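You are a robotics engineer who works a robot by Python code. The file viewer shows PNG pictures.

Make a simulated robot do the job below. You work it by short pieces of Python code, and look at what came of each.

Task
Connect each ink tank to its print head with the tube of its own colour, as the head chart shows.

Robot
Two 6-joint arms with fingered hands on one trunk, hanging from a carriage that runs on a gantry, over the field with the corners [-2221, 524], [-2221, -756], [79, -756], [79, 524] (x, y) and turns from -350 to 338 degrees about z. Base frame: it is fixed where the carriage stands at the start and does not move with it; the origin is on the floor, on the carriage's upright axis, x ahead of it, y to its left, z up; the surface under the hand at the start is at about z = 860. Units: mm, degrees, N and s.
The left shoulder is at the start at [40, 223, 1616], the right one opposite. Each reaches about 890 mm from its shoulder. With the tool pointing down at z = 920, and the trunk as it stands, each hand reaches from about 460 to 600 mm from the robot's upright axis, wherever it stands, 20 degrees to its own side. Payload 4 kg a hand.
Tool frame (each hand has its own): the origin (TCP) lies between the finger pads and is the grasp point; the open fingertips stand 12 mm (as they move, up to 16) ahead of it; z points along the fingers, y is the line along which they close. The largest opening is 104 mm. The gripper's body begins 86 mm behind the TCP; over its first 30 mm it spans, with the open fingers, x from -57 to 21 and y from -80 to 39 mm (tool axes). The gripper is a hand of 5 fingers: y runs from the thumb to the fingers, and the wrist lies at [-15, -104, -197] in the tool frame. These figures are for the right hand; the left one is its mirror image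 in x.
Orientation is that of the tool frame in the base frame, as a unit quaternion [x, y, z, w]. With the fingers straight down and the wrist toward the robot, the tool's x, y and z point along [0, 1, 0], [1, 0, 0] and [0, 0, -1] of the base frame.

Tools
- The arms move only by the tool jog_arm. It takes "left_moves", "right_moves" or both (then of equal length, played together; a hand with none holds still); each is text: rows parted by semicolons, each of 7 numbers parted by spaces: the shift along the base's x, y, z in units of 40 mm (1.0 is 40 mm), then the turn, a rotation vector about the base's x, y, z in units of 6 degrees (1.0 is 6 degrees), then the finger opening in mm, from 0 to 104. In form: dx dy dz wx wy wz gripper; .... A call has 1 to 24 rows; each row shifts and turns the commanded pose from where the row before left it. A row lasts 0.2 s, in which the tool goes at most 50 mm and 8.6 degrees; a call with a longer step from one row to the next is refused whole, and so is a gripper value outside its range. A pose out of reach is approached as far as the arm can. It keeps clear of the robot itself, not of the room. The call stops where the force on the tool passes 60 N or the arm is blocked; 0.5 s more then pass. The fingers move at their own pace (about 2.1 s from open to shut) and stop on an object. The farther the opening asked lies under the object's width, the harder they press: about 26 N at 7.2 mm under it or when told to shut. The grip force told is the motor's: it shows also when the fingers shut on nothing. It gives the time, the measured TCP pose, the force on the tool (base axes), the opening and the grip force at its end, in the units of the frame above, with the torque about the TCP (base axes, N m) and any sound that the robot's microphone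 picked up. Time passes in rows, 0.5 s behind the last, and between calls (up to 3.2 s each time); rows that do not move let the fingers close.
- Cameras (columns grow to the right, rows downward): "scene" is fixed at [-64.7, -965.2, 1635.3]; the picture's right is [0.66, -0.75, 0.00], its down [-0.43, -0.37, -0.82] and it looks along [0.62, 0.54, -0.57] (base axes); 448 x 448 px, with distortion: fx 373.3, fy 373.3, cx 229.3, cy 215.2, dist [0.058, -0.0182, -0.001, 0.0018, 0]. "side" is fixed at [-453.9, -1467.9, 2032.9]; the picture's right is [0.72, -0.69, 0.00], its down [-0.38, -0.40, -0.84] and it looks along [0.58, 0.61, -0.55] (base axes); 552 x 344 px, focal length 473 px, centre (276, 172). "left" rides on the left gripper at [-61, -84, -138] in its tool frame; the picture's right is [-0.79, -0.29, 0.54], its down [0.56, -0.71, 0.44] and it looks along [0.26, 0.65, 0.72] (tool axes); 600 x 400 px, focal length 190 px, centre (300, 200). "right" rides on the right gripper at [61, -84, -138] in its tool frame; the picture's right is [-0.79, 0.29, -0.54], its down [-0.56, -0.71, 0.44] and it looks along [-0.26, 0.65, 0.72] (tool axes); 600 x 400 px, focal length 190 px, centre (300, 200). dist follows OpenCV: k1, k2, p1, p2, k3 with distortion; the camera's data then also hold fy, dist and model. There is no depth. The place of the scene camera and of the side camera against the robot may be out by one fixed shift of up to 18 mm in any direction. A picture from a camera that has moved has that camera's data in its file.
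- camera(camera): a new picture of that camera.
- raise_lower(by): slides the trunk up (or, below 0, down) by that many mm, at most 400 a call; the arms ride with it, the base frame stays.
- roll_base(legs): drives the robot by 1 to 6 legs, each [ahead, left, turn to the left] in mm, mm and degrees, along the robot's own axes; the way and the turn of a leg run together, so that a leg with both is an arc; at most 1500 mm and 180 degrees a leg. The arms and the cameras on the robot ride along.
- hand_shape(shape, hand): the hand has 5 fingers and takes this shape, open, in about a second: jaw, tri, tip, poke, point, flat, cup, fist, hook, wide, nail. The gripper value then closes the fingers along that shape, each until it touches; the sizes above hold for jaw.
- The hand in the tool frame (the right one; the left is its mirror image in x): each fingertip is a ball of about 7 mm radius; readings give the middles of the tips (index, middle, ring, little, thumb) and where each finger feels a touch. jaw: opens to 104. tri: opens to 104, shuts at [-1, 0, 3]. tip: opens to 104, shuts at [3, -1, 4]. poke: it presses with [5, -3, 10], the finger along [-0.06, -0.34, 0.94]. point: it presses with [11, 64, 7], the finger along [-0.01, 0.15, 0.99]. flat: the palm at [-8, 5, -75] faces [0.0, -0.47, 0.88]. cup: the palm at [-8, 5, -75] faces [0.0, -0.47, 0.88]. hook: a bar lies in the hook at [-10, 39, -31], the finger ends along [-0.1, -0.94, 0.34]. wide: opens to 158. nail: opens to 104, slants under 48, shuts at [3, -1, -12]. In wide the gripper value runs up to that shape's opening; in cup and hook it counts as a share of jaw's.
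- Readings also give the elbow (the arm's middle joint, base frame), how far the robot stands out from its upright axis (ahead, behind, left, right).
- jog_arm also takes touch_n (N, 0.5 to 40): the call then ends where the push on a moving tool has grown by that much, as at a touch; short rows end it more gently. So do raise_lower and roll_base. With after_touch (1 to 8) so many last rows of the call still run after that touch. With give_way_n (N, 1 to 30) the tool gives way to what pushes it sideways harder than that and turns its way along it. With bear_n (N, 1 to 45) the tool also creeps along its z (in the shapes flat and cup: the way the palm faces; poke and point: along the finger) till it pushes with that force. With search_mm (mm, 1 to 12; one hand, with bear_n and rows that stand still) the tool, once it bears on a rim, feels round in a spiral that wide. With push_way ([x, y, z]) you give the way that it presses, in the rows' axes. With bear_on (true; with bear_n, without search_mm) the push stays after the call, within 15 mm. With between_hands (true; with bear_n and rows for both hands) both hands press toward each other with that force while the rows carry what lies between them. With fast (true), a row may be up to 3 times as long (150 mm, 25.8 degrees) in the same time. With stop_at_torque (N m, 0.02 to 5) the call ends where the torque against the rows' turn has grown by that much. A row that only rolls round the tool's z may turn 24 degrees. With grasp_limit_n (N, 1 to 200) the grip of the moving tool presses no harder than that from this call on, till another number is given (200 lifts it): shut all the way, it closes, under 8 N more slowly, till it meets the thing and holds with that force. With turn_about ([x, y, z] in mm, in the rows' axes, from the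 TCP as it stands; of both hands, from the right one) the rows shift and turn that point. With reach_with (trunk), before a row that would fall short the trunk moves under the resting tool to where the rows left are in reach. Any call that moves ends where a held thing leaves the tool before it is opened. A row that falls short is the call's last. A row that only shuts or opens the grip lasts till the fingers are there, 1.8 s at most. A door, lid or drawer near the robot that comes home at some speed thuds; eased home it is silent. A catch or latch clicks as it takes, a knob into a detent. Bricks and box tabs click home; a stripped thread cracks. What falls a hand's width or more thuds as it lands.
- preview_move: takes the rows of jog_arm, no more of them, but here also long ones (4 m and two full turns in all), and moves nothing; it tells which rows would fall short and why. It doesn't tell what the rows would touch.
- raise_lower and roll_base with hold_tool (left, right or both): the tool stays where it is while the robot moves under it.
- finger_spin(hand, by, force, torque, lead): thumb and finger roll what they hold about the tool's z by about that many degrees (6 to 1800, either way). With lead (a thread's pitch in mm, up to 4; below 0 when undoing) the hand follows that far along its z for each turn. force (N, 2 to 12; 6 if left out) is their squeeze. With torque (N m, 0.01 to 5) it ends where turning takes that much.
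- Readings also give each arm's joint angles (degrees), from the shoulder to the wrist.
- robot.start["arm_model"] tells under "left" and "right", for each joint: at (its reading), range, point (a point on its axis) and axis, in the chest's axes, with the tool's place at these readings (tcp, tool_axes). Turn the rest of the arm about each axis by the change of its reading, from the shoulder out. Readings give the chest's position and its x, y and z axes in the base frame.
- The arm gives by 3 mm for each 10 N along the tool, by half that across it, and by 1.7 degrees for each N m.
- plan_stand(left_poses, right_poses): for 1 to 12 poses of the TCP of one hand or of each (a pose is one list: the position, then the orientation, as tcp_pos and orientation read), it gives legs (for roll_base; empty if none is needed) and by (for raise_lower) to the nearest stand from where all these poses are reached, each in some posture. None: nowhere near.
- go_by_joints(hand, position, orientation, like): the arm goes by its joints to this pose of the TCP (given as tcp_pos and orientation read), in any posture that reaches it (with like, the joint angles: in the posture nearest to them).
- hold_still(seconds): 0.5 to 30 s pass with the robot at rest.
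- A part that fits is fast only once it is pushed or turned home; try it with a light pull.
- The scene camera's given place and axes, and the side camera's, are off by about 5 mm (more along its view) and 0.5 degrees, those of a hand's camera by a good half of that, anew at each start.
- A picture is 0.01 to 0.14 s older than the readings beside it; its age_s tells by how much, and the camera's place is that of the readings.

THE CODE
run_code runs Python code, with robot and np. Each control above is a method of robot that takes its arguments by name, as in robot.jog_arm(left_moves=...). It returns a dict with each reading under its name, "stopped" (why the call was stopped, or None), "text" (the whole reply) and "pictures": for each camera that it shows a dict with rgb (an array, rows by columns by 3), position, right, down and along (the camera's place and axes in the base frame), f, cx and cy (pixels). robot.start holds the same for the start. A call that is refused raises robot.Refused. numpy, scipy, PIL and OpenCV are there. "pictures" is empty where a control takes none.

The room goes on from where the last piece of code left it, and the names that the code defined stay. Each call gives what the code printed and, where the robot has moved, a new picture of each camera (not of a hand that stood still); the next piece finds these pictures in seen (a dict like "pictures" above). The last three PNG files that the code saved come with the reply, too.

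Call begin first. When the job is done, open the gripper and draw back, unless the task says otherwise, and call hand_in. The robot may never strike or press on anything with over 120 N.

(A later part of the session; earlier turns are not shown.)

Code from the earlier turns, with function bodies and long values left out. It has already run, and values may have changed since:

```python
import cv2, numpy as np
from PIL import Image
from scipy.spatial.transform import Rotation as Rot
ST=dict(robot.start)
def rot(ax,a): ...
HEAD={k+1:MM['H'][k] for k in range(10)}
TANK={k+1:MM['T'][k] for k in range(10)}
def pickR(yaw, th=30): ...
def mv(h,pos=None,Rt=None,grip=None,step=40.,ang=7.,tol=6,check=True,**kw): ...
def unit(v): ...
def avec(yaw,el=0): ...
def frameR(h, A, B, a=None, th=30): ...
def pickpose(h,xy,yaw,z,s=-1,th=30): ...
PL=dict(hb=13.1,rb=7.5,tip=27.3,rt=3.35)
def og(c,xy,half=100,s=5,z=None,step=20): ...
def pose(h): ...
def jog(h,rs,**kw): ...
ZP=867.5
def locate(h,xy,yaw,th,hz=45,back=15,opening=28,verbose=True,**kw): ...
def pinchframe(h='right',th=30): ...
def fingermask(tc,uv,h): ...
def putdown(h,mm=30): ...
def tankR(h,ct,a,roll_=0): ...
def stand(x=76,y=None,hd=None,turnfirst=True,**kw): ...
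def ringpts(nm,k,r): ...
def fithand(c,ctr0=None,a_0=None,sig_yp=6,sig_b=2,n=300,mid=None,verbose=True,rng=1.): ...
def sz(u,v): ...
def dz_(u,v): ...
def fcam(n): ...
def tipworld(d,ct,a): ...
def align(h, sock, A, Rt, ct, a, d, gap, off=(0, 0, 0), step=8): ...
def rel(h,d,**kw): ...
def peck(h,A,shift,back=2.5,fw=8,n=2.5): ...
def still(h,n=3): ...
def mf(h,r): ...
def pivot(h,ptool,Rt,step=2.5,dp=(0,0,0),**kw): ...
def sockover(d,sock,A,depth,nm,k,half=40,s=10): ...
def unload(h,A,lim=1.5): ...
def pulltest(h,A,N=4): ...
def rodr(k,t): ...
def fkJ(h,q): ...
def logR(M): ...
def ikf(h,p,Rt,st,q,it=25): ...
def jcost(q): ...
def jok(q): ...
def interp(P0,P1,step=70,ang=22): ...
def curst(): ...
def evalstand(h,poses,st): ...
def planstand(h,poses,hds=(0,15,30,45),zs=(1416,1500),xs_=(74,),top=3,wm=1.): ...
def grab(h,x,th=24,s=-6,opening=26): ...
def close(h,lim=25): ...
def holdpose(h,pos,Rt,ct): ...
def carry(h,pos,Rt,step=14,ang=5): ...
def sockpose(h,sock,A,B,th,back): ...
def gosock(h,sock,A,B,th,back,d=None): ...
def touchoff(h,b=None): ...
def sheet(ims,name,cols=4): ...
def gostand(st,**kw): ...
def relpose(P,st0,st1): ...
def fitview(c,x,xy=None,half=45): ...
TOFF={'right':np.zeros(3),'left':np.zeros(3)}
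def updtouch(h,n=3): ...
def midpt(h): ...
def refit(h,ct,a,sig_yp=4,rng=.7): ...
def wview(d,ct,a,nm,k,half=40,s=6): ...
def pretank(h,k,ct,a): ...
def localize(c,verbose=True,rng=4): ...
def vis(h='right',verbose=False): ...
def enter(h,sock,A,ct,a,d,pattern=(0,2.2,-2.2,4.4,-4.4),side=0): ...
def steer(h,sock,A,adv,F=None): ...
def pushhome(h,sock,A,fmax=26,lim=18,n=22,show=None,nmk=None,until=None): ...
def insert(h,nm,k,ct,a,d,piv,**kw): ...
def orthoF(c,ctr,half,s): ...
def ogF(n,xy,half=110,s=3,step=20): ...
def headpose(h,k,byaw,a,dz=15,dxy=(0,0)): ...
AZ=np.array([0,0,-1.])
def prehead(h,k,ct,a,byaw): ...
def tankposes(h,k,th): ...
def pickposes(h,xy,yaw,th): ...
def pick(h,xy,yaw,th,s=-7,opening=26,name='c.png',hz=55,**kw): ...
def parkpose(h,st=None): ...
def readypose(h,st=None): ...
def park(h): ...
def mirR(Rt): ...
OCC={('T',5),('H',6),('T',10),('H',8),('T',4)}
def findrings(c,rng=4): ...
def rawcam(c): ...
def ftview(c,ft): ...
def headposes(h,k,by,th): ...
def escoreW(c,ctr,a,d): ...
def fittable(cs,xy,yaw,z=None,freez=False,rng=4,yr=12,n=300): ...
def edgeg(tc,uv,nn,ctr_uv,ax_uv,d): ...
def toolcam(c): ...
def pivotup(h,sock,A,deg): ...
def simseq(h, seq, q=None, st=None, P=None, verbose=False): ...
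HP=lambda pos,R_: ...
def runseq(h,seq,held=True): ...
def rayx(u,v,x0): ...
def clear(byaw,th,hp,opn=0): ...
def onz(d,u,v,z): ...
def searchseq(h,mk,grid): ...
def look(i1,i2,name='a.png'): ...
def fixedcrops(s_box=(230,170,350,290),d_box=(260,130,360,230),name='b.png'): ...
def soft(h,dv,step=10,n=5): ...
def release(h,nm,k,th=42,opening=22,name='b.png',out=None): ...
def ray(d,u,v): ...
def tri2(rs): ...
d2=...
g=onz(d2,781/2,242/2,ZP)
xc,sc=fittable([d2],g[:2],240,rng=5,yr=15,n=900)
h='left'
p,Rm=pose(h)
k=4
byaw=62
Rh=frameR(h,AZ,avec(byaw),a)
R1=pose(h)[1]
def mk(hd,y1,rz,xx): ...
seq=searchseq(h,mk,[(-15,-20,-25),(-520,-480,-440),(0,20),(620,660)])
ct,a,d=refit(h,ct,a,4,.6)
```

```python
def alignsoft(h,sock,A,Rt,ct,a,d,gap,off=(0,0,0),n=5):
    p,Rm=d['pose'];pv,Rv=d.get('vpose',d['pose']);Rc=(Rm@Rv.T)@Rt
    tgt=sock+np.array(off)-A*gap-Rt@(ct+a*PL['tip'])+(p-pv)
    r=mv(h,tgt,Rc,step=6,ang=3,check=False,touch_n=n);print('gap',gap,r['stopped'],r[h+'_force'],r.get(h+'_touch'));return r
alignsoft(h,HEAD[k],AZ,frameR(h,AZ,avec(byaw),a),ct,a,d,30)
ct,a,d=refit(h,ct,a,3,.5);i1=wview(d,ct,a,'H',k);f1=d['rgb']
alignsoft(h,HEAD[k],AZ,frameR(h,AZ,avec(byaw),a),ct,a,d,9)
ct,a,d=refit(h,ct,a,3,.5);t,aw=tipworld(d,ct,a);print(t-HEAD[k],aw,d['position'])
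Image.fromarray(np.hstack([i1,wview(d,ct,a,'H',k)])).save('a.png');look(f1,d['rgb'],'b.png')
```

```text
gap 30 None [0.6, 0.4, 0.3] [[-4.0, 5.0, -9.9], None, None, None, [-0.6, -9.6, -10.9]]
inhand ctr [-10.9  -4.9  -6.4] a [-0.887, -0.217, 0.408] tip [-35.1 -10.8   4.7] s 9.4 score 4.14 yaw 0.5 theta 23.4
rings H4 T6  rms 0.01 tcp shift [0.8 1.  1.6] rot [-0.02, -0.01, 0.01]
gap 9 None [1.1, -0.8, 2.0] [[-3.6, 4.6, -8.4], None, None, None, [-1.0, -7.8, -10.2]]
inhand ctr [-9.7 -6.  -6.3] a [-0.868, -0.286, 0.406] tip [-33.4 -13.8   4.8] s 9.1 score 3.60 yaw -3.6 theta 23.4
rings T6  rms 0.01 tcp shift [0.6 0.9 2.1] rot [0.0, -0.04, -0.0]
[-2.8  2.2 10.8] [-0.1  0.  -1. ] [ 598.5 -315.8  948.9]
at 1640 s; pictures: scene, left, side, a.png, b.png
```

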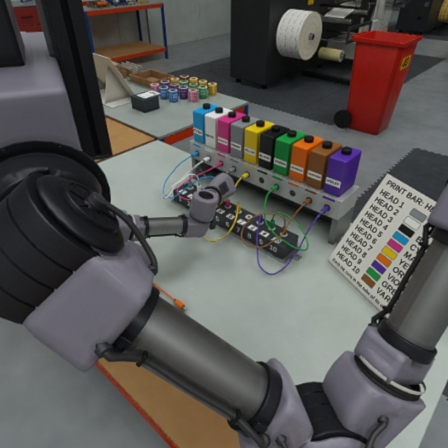

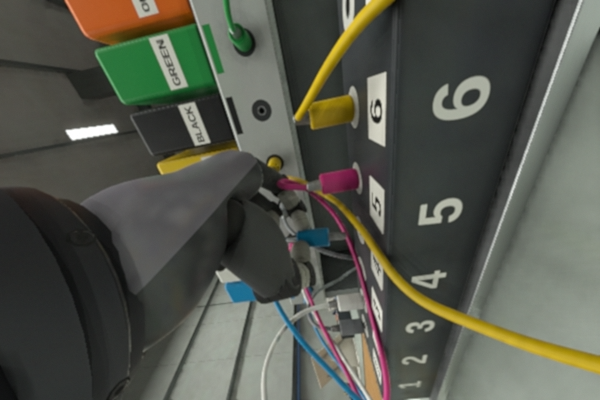

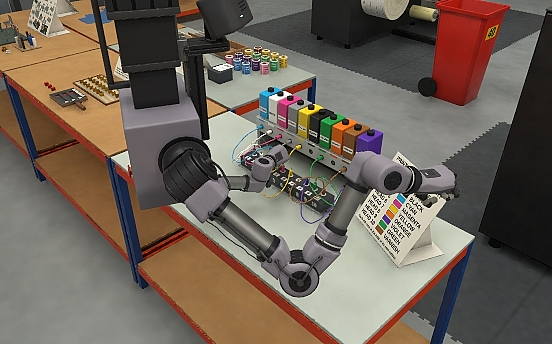

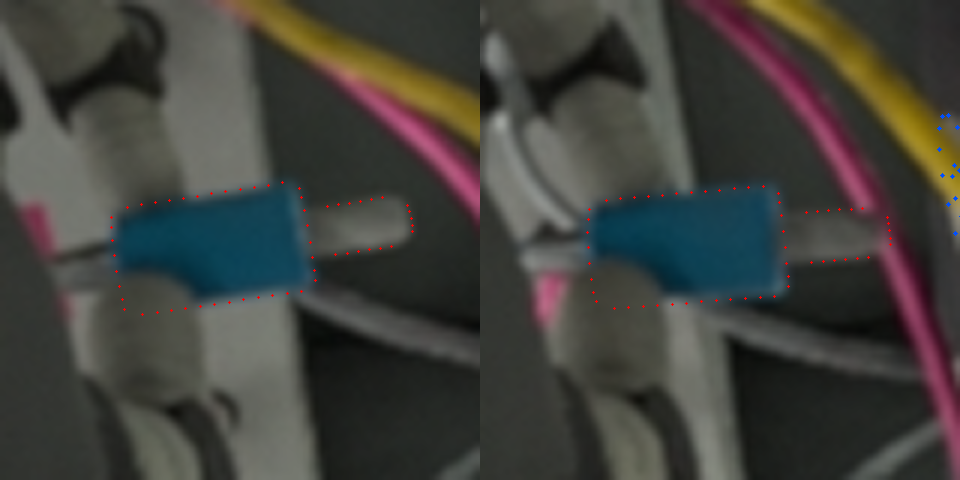

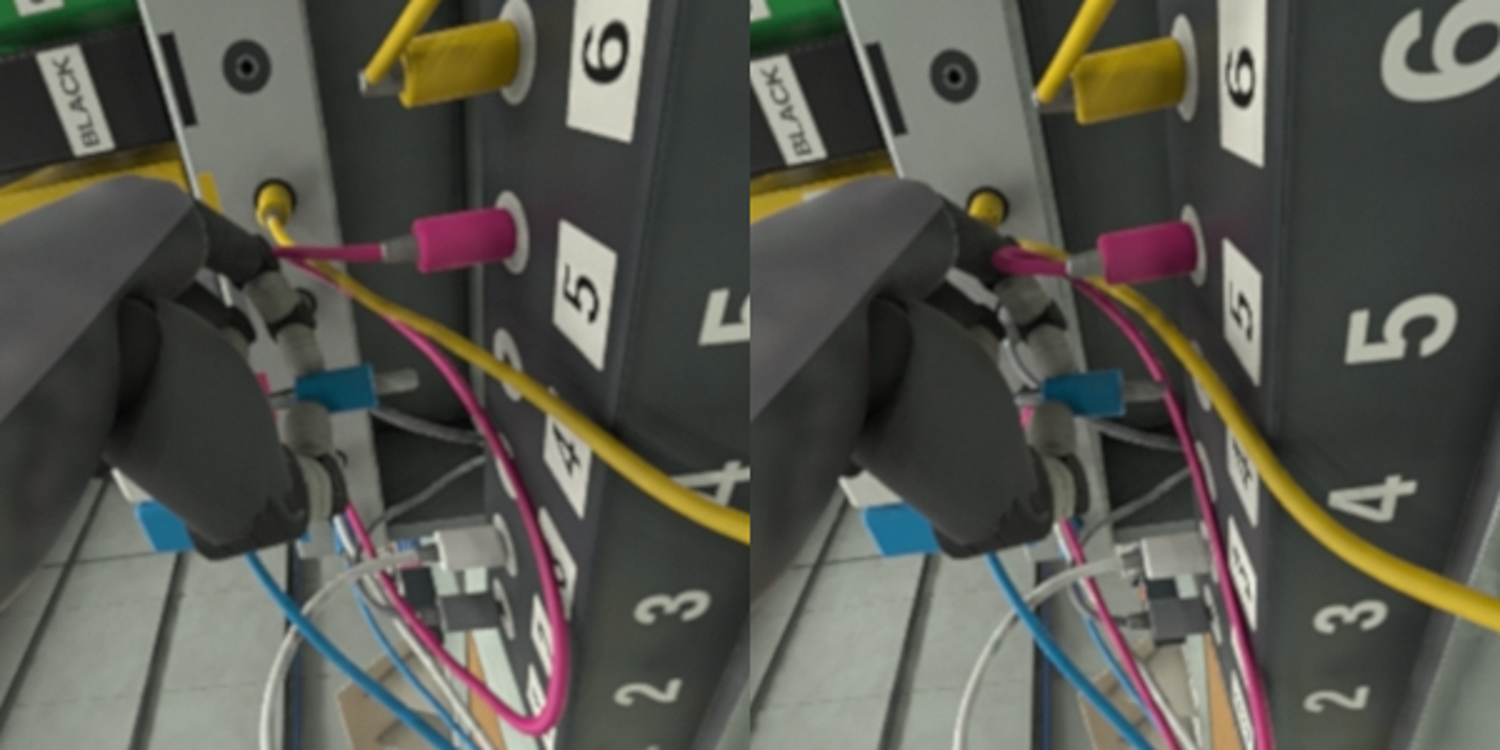

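```python
print('toff',updtouch(h))
alignsoft(h,HEAD[k],AZ,frameR(h,AZ,avec(byaw),a),ct,a,d,5)
ct,a,d=refit(h,ct,a,3,.5);t,aw=tipworld(d,ct,a);print(t-HEAD[k],aw,d['position'],mf(h,still(h,3)))
Image.fromarray(wview(d,ct,a,'H',k)).save('a.png');Image.fromarray(d['rgb'][80:380,180:480]).resize((1050,1050),Image.BICUBIC).save('b.png')
```

```text
toff [0.9 0.2 3.2]
gap 5 None [0.9, 0.5, 2.0] [[-3.1, 5.4, -7.9], None, None, None, [-0.3, -7.5, -10.8]]
inhand ctr [-8.5 -5.2 -5.2] a [-0.838, -0.368, 0.402] tip [-31.4 -15.3   5.8] s 9.0 score 3.25 yaw -8.6 theta 23.5
rings T6  rms 0.01 tcp shift [0.7 0.4 1.8] rot [0.01, -0.01, -0.05]
[-0.8  1.6  5.1] [-0.1  0.  -1. ] [ 599.3 -316.5  938.3] [ 0.9 -0.2  1.6]
at 1642 s; pictures: scene, left, side, a.png, b.png
```

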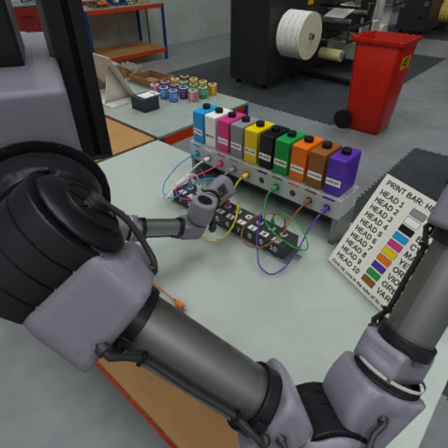

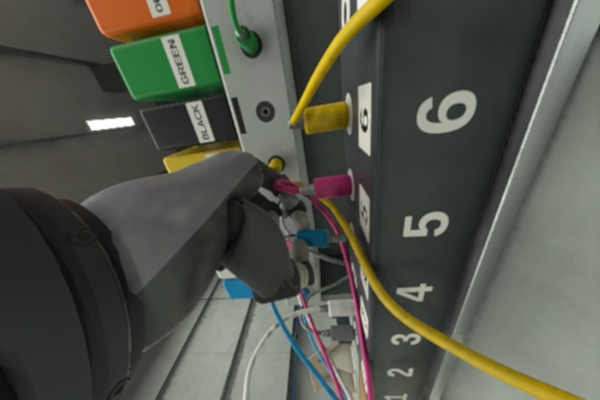

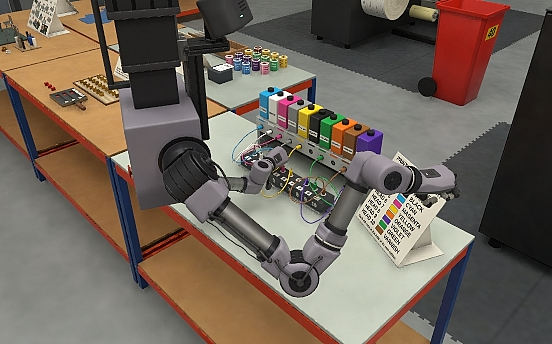

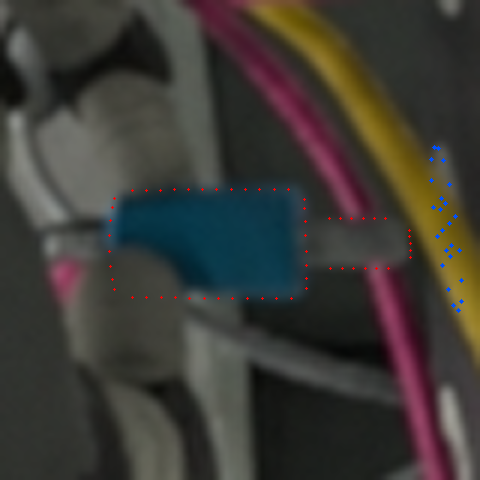

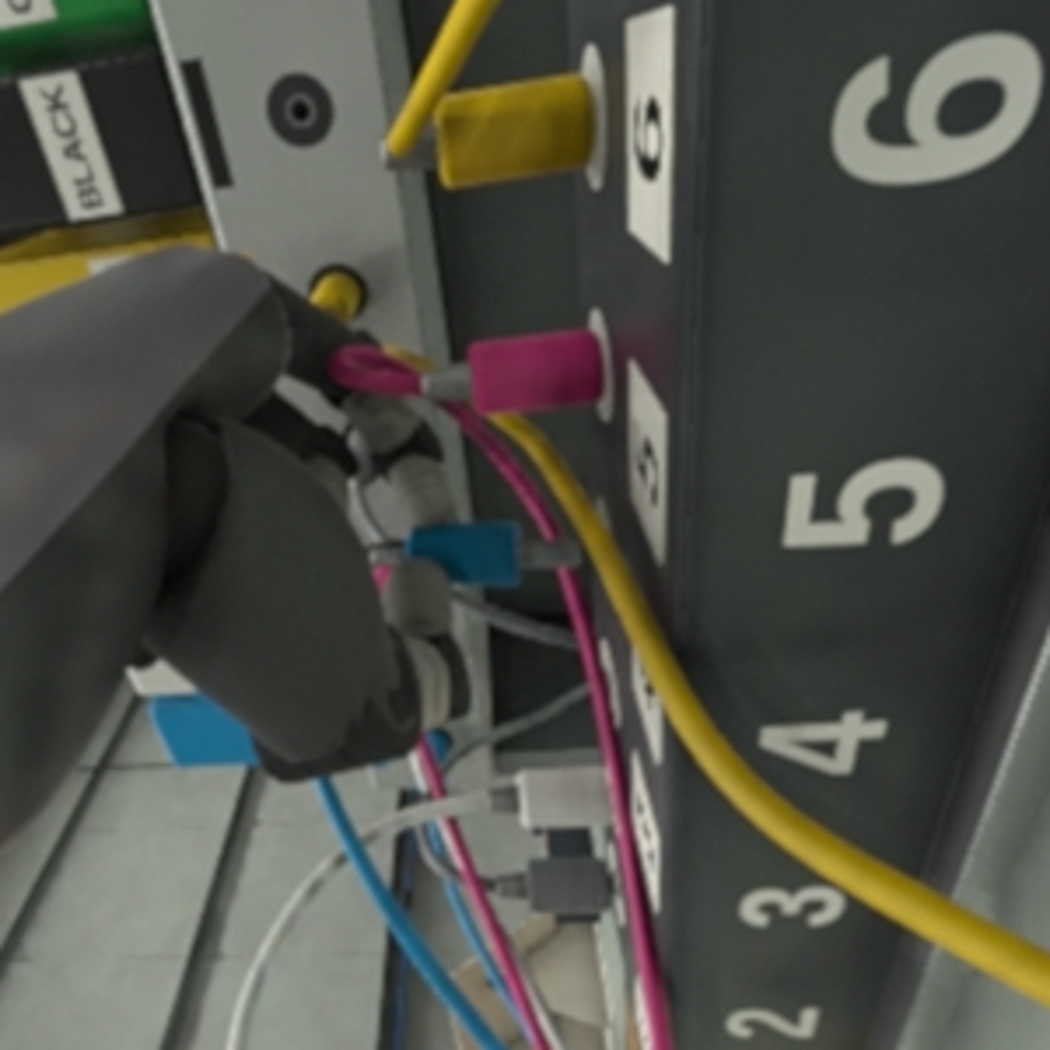

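```python
sock=HEAD[k]
ok=enter(h,sock,AZ,ct,a,d,pattern=(0,2.2,-2.2))
print(ok,ST[h+'_touch'],ST[h+'_grip_width'],updtouch(h))
d,e,back=steer(h,sock,AZ,0);print(e,back)
Image.fromarray(sockover(d,sock,AZ,5,'H',k,35,10)).save('a.png')
```

```text
try 0 depth 1.4 [0.7, 0.7, 2.0] True
try 2.2 depth 3.2 [1.4, 0.1, 2.3] True
True [[-4.3, 4.8, -7.5], None, None, None, [0.8, -7.1, -10.0]] 4.7 [0.7 0.1 3.8]
[ 6.9 -1.7  0. ] 32.4710248413287
at 1650 s; pictures: scene, left, side, a.png
```

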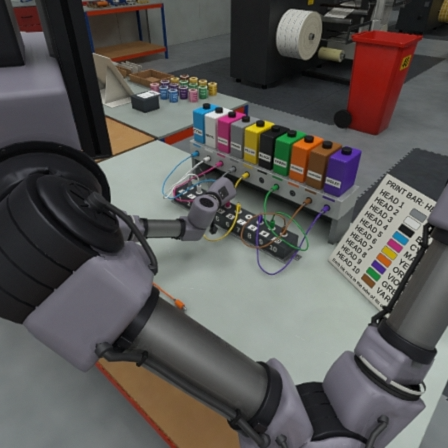

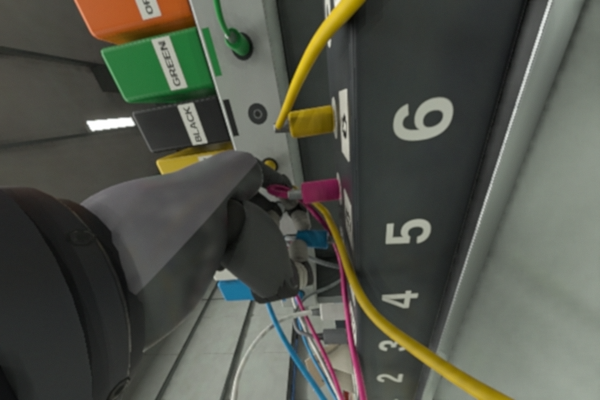

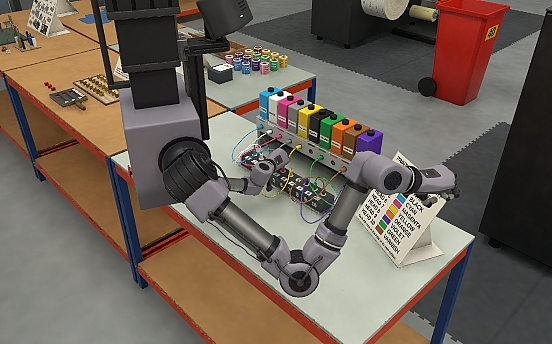

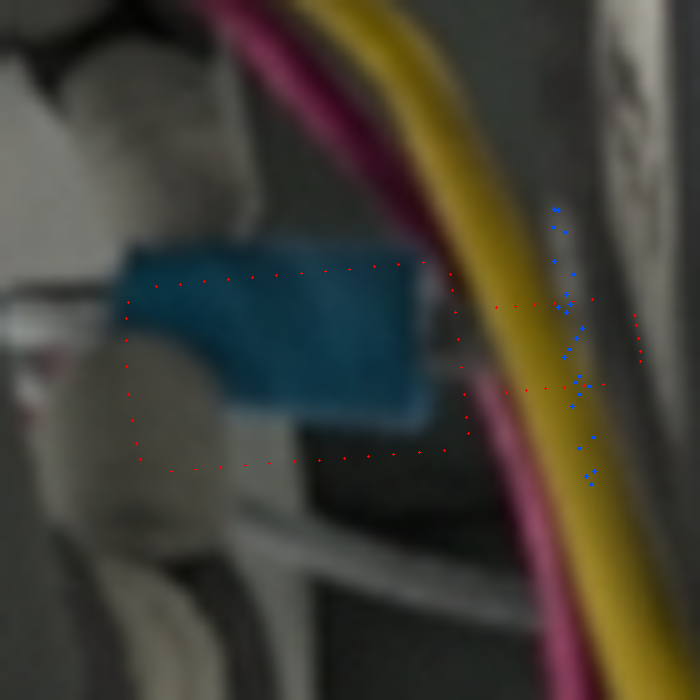

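```python
ims=[]
for i in range(3):
    lat=np.clip(-.5*e,-2.2,2.2)
    r=jog(h,[[*((lat+AZ*.8)/40),0,0,0,0]]+[[0,0,0,0,0,0,0]]*3);F=mf(h,r);updtouch(h,2)
    d,e,back=steer(h,sock,AZ,0);print(F,e,'back %.1f'%back,r[h+'_grip_width'],TOFF[h]);ims.append(sockover(d,sock,AZ,5,'H',k,35,6))
Image.fromarray(np.hstack(ims)).save('a.png')
```

```text
[ 3.2 -0.2  3.1] [ 4.6 -1.3  0. ] back 33.5 4.8 [1.5 0.3 2.8]
[ 4.  -0.7  4.6] [ 2.6 -1.2  0. ] back 32.1 4.8 [0.8 0.2 2.8]
[ 4.3 -1.   5.2] [ 3.2 -0.5  0. ] back 32.1 4.8 [0.6 0.1 2.8]
at 1654 s; pictures: scene, left, side, a.png
```

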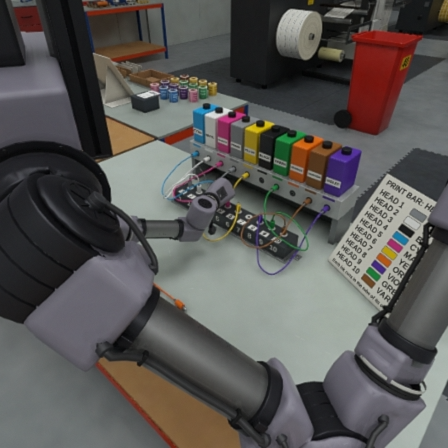

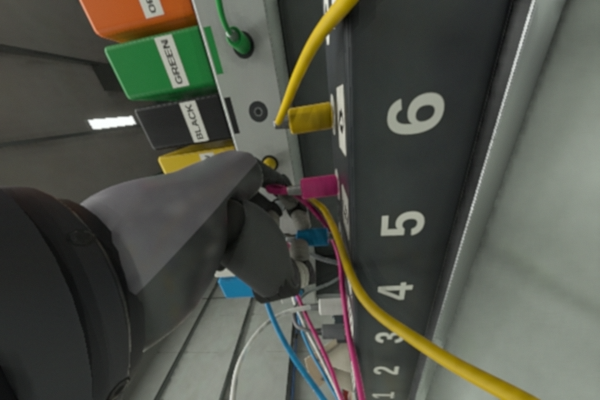

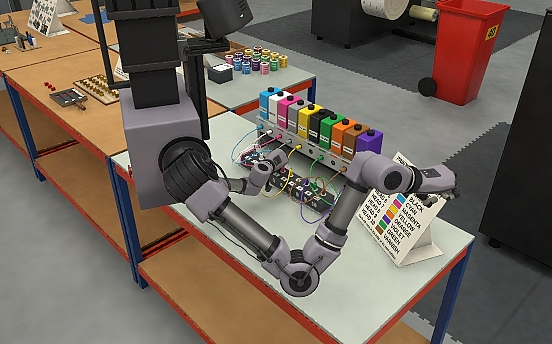

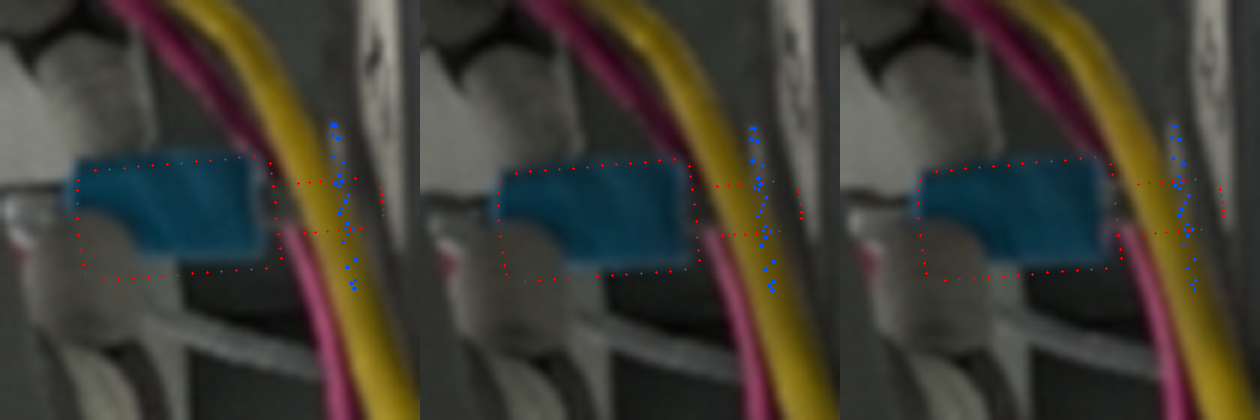

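```python
def pivonly(h,A,deg,lim=5):
    r=jog(h,[[0,0,0,0,0,0,0]]*3,grasp_limit_n=lim)
    ft=np.array(ST[h+'_fingertips']);pm=(ft[0]+ft[4])/2+TOFF[h];yq=unit(ft[0]-ft[4]);p,Rm=pose(h);m=1 if h=='right' else -1
    ya=Rm@yq;ya=unit(ya-(ya@A)*A)
    return pivot(h,pm,Rot.from_rotvec(m*ya*np.radians(deg)).as_matrix()@Rm,step=2.5)
ims=[]
for i in range(2):
    pivonly(h,AZ,9,8);F=mf(h,still(h,3));updtouch(h,2)
    d,e,back=steer(h,sock,AZ,0);print(F,e,'back %.1f'%back,ST[h+'_grip_width'],TOFF[h]);ims.append(sockover(d,sock,AZ,5,'H',k,35,8))
Image.fromarray(np.hstack(ims)).save('a.png');Image.fromarray(d['rgb'][80:380,180:480]).resize((1050,1050),Image.BICUBIC).save('b.png')
```

```text
[0.8 0.4 3.8] [ 1.1 -1.1  0. ] back 30.7 5.1 [1.  0.2 2.5]
[1.4 0.6 0.3] [-2.  -0.2  0. ] back 28.0 5.0 [0.5 0.1 2.5]
at 1661 s; pictures: scene, left, side, a.png, b.png
```

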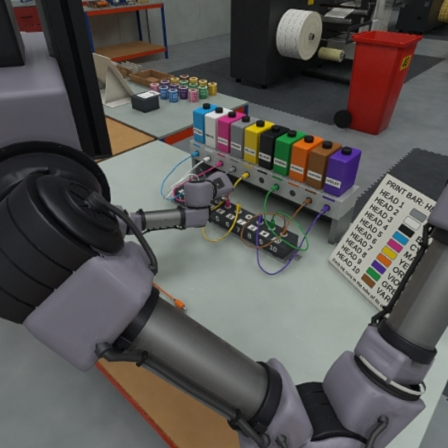

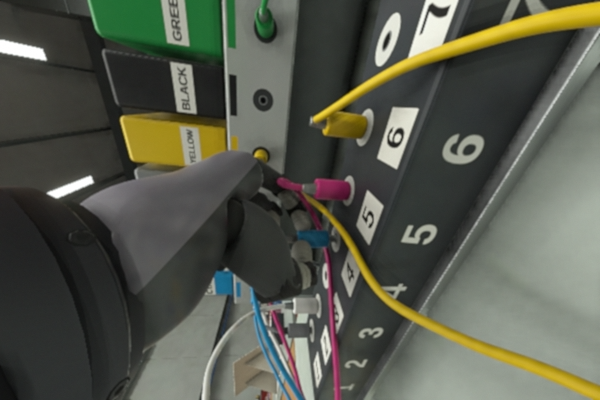

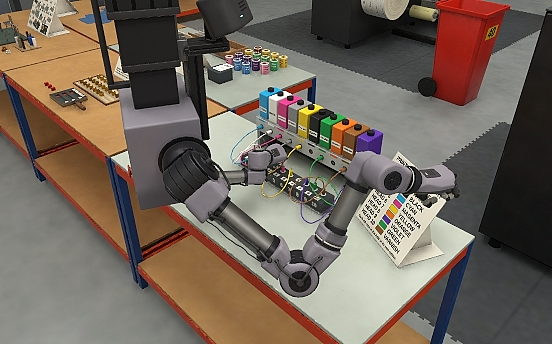

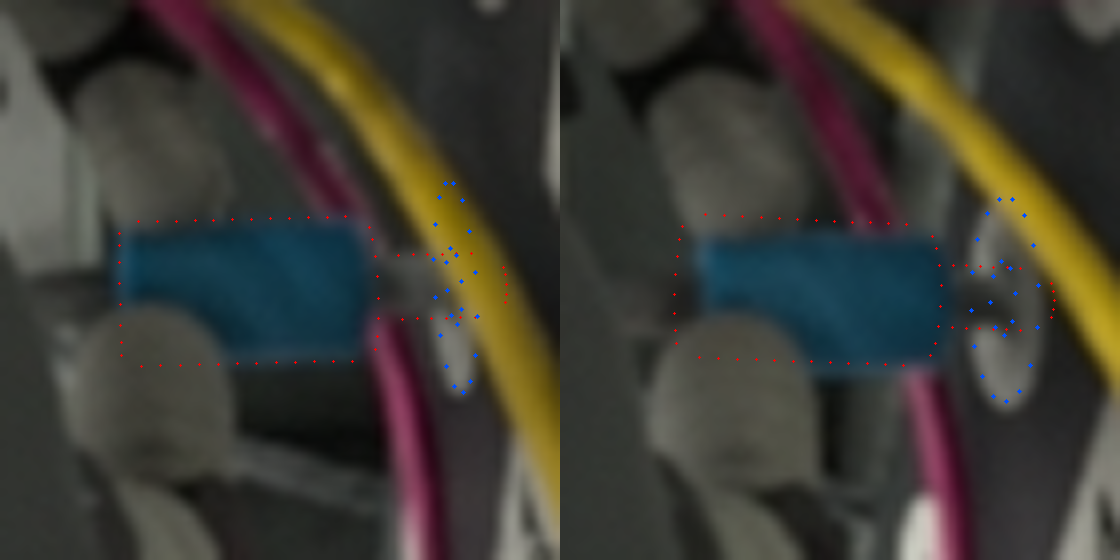

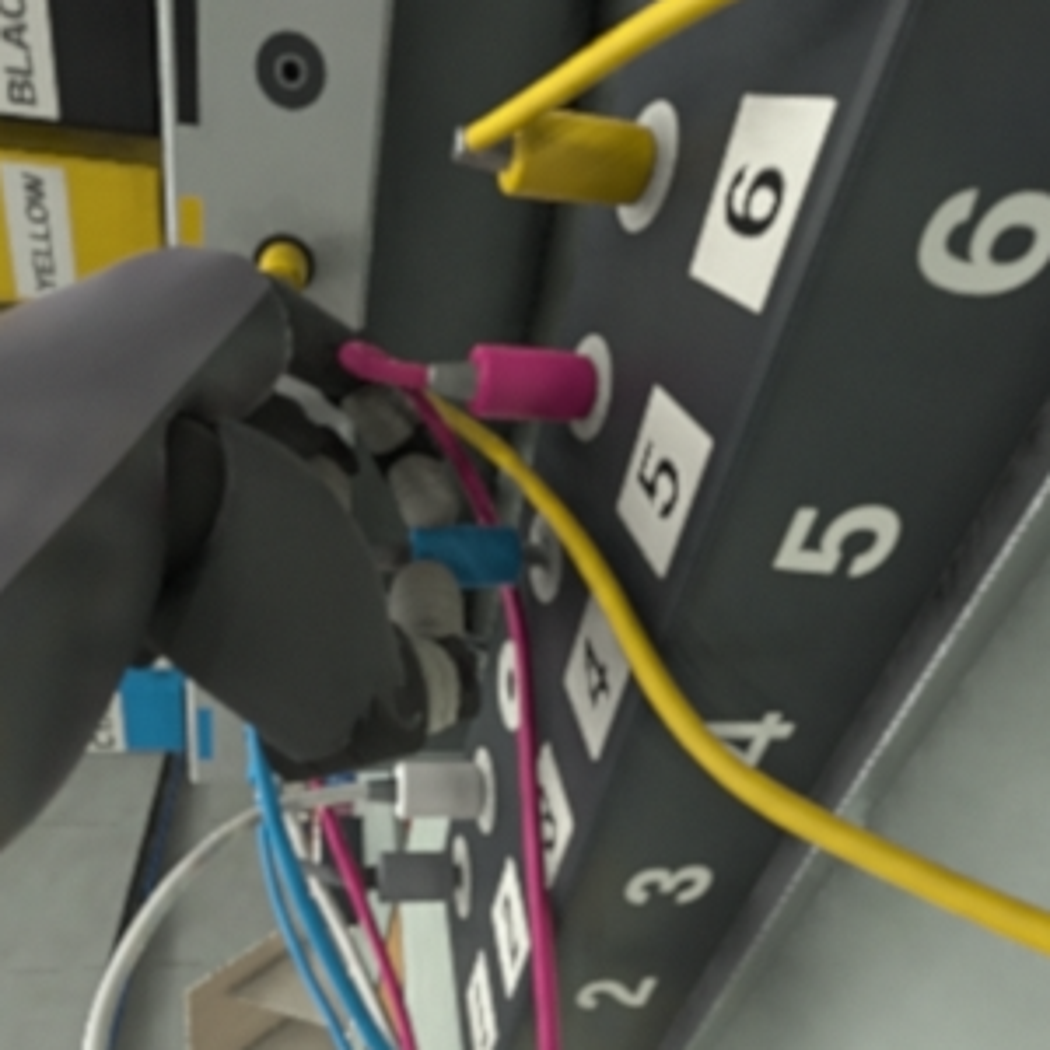

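```python
s2=[];home=pushhome(h,sock,AZ,show=s2,nmk=('H',k))
d,w=vis(h);sheet([s2[0],s2[-1],sockover(d,sock,AZ,14.2,'H',k,30,5)],'a.png');print(ST[h+'_touch'],ST[h+'_grip_width'])
```

```text
!! heard: snap
-0N(1.6) b28.3 e1.6 | 3N(0.5) b27.6 e0.4 | 7N(2.8) b27.4 e0.3 | 8N(2.4) b27.1 e0.5 | 11N(2.5) b26.3 e0.3 | 14N(3.4) b25.6 e0.5 | 13N(2.7) b23.7 e0.4 | 16N(1.9) b23.4 e0.6 | 16N(2.9) b19.9 e0.9 | 16N(3.5) b20.2 e1.0 | 18N(3.7) b19.5 e1.0 | 21N(4.0) b18.6 e0.9 -> F [ 0.  -3.6 16.4] home True
[[-2.8, 5.1, -7.0], None, None, None, [1.0, -8.3, -8.1]] 5.7
at 1673 s; pictures: scene, left, side, a.png
```

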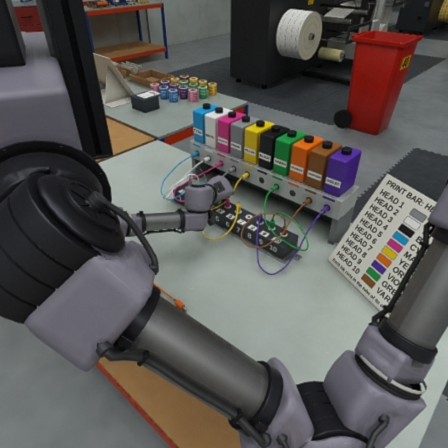

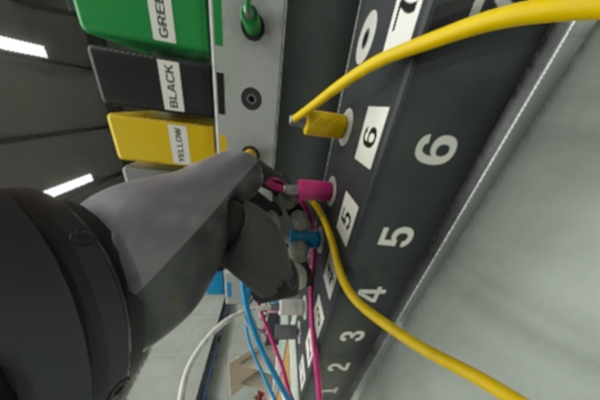

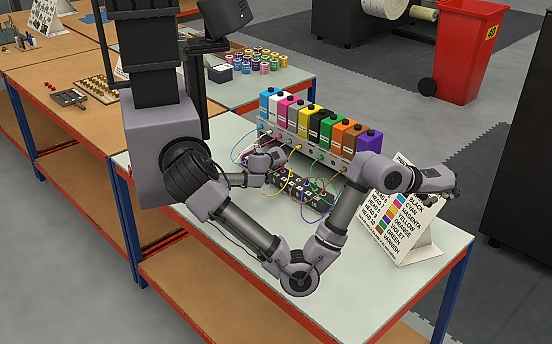

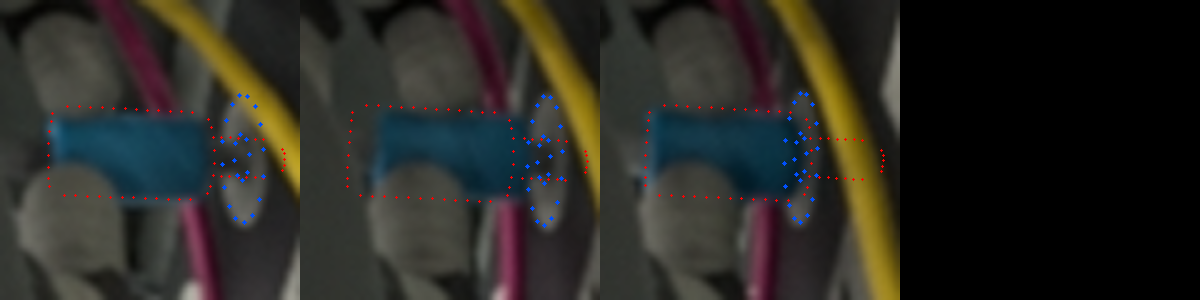

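```python
def release2(h,k,opening=20,path=((8,25),(25,25),(25,60))):
    sock=HEAD[k];A=AZ
    rel(h,A*1.2);unload(h,A);F=pulltest(h,A,3.5);d,w=vis(h);ims=[sockover(d,sock,A,14.2,'H',k,30,5)]
    unload(h,A);jog(h,[[0,0,0,0,0,0,opening]]);OCC.add(('H',k));print('pull',F@A)
    p,Rm=pose(h);b_w=Rm@pinchframe(h,42)[3];b_w=unit(b_w-(b_w@A)*A)
    for bb,zz in path:
        r=soft(h,-b_w*bb+[0,0,zz],step=7);print(r[h+'_force'],r.get(h+'_touch'))
    d,w=vis(h);ims.append(sockover(d,sock,A,14.2,'H',k,30,5));Image.fromarray(np.hstack(ims)).save('b.png')
    Image.fromarray(d['rgb']).resize((1200,800),Image.BICUBIC).save('c.png')
release2(h,4)
```

```text
pull 6.03
[0.2, 0.2, 0.1] None
[0.1, -0.4, 0.1] None
[0.0, -0.1, 0.7] None
at 1687 s; pictures: scene, left, side, b.png, c.png
```

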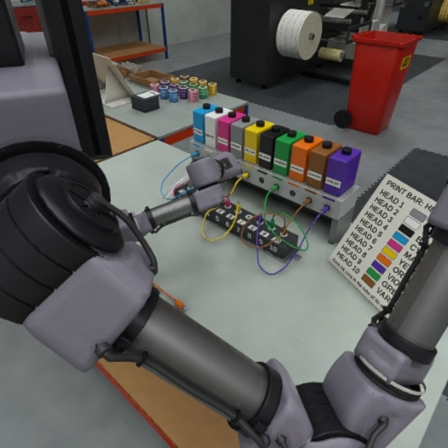

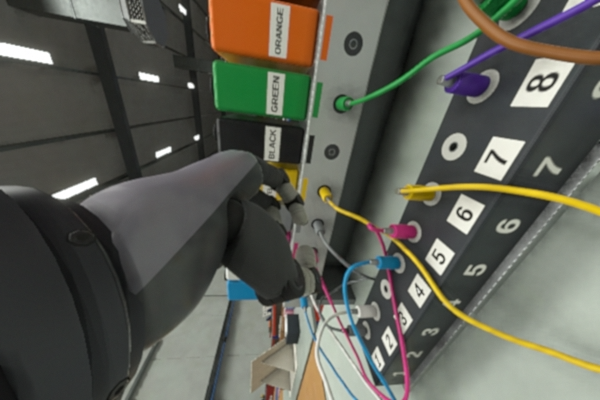

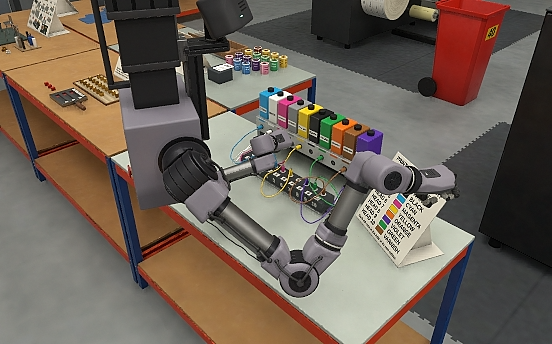

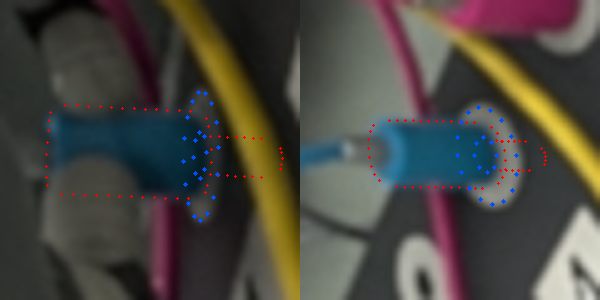

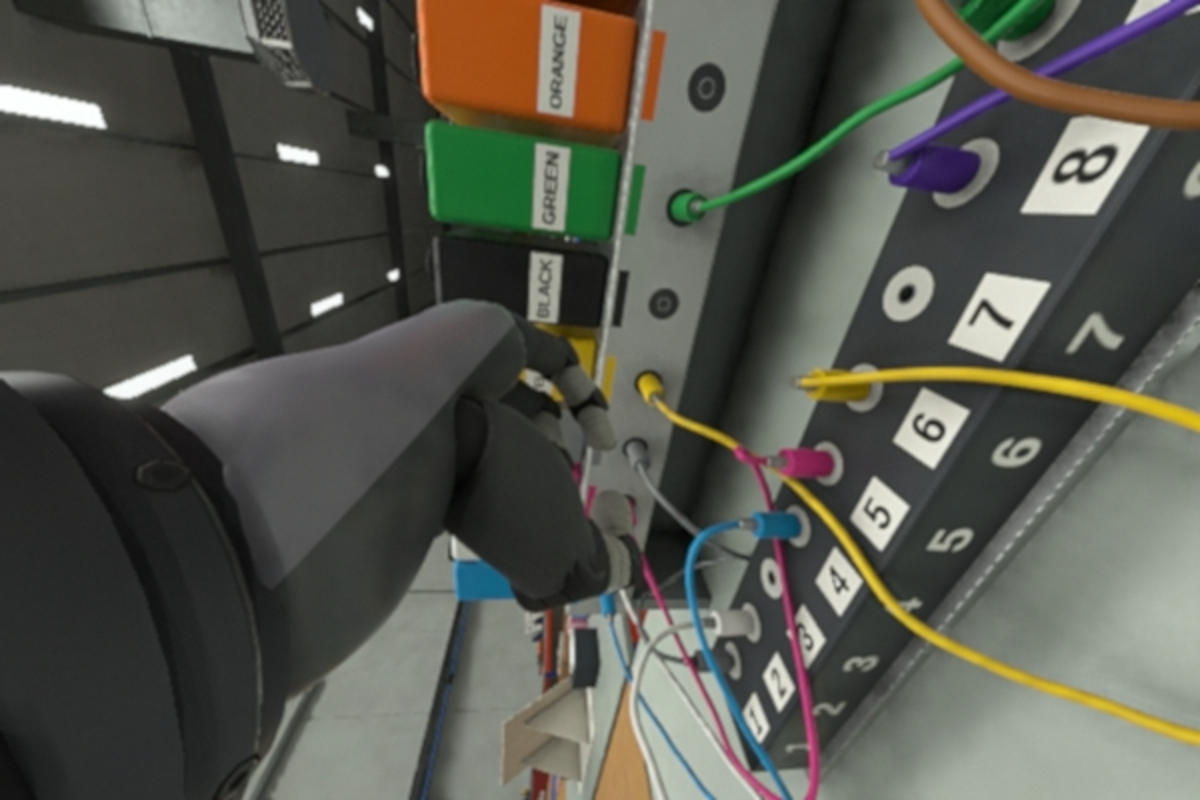

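```python
h='left'
soft(h,(-50,-10,30),step=14)
stand(74,-464,-5)
mv(h,*readypose(h))
st1=planstand(h,pickposes(h,(350,-425),270,26),hds=(0,5),xs_=(-40,-90),zs=(1416,),wm=.05)
stand(st1[0],st1[1],st1[2])
mv(h,*pickpose(h,(350,-425),270,ZP+120,s=-24,th=26),grip=20)
x,c=locate(h,(350,-425),270,26,hz=55,back=28,opening=20,rng=6)
Image.fromarray(og(c,(345,-415),half=60,s=7,step=10)).save('a.png');Image.fromarray(fitview(c,x)).save('b.png')
```

```text
0.05 [-90.0, -715.0, -5.0, 1416.0] [[-20, 39, 120, 34, -55, 47], [-17, 30, 110, 33, -51, 36], [-14, 20, 101, 30, -48, 27], [-17, 30, 118, 30, -59, 41]]
0.05 [-90.0, -715.0, 0.0, 1416.0] [[-10, 28, 117, 34, -65, 35], [-10, 22, 107, 32, -58, 27], [-8, 15, 98, 29, -53, 20], [-9, 20, 116, 29, -66, 31]]
0.05 [-90.0, -750.0, -5.0, 1416.0] [[-23, 48, 117, 40, -47, 50], [-19, 37, 107, 39, -46, 36], [-15, 26, 99, 36, -45, 27], [-20, 38, 116, 36, -52, 44]]
plug [ 351.7 -422.8  268.2] score 5.43
at 1699 s; pictures: scene, right, left, side, a.png, b.png
```

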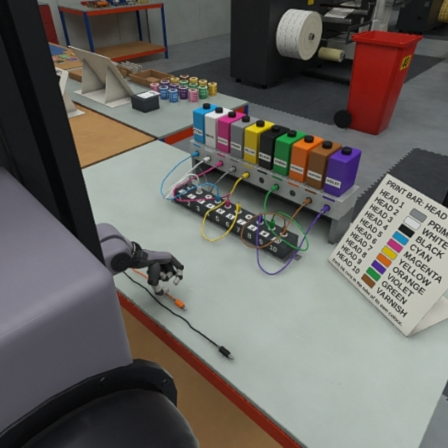

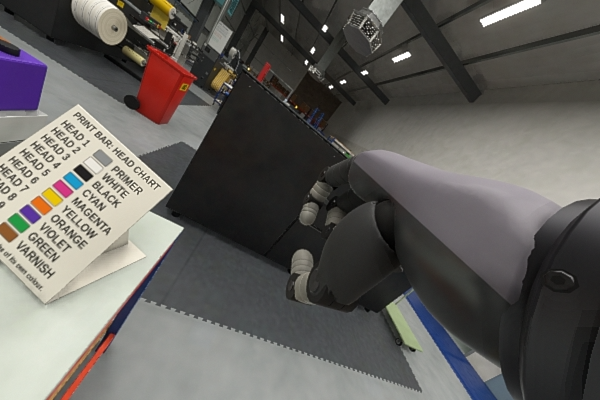

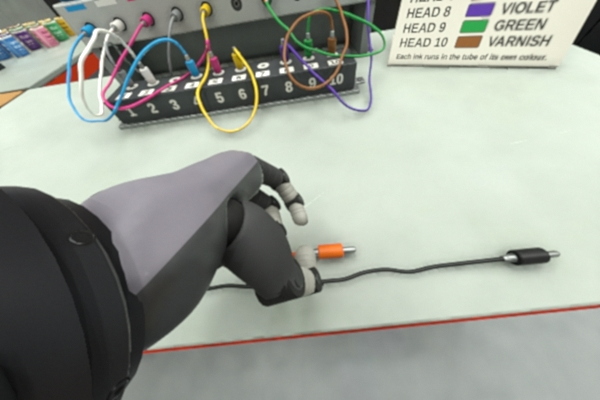

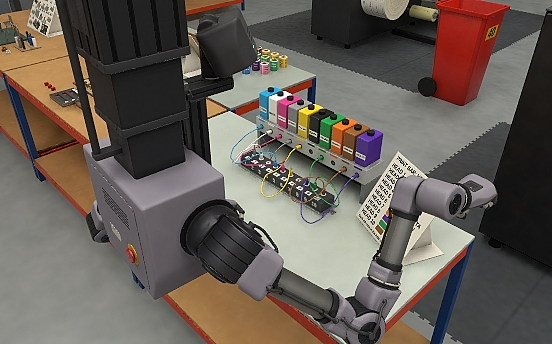

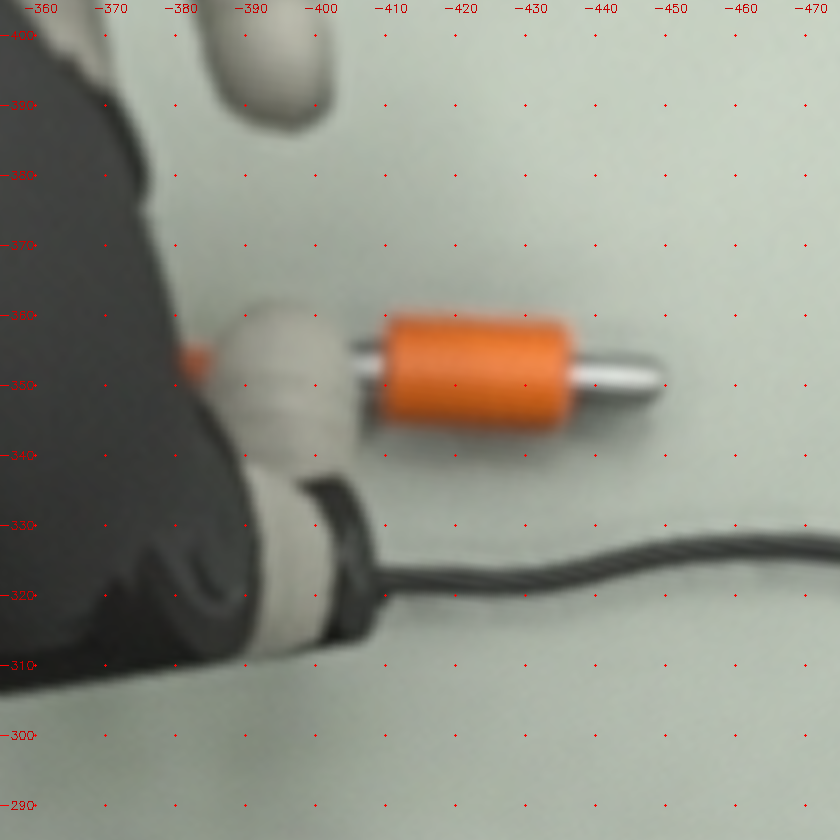

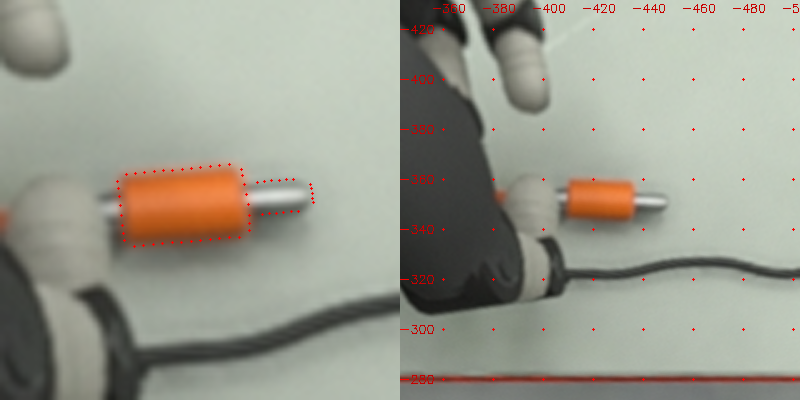

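```python
ct,a=pick(h,x[:2],x[2],28,s=-6,opening=22,rng=2,yr=4)
p,Rm=pose(h);carry(h,p+Rm@pinchframe(h)[0]+[30,-10,90],Rm)
pc=pinchframe(h)[0];Rt=tankR(h,ct,a);R1=pose(h)[1]
def mk(z,hd,yy):
    return [('mv',HP((440,-500,1000),R1)),('ride',(74,-748,-5,z)),('mv',HP((640,yy,1060),mirR(pickR(45,20)))),('hold',(74,-748,hd,z)),('mv',HP(TANK[8]+[-150,0,55],Rt)),('mv',HP(TANK[8]+[-20,0,0],Rt))]
seq=searchseq(h,mk,[(1416,1460,1490),(-15,-20,-24),(-480,-440)])
```

```text
plug [ 349.8 -425.2  267.8] score 5.35
down: tip heights [7.5 9.4] touch [[-3.5, 19.5, -5.7], None, None, None, None] ok True
heights at close [8.2 8.4]
{'tcp_pos': [351.2, -422.7, 869.7], 'force': [-0.6, -0.3, -0.3], 'mean force': [-0.02, -0.05, -0.24], 'torque': [0.01, -0.03, 0.0], 'grip_width': 7.1, 'grip_force': 10.9, 'touch': [[-4.9, 3.7, -11.7], None, None, None, [-0.4, -8.5, -12.3]]} [[-6.7, 7.4, -12.4], [0.5, -14.5, -12.3]] []
touch off [ 0.2  0.1 -0.1]
inhand ctr [ -6.5  -5.2 -10.1] a [-0.846, -0.324, 0.423] tip [-29.6 -14.1   1.4] s 4.6 score 4.89 yaw -6.0 theta 24.6
[(np.float64(0.5), (1490, -20, -440)), (np.float64(0.6), (1490, -24, -440)), (np.float64(1.1), (1460, -15, -440)), (np.float64(1.2), (1460, -20, -440)), (np.float64(1.3), (1460, -24, -440)), (np.float64(2.7), (1416, -24, -480))] 10
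mv [-88.0, -708.0, -5.0, 1420.0] [440.0, -503.0, 987.0] [4, 9, 109, 22, -75, 30] 0.0
ride [74.0, -748.0, -5.0, 1490.0] [604.0, -546.0, 1058.0] [4, 9, 109, 22, -75, 30] 0.0
mv [74.0, -748.0, -5.0, 1490.0] [642.0, -440.0, 1047.0] [6, 8, 99, -10, -68, 59] 0.0
hold [74.0, -748.0, -20.0, 1490.0] [642.0, -440.0, 1047.0] [-15, 34, 110, -1, -67, 90] 0.0
mv [74.0, -748.0, -20.0, 1490.0] [690.0, -444.0, 1036.0] [10, 27, 92, 10, -99, 138] 0.5
mv [74.0, -748.0, -20.0, 1490.0] [820.0, -444.0, 981.0] [43, 19, 32, -2, -70, 128] 0.5
at 1709 s; pictures: scene, left, side, c.png
```

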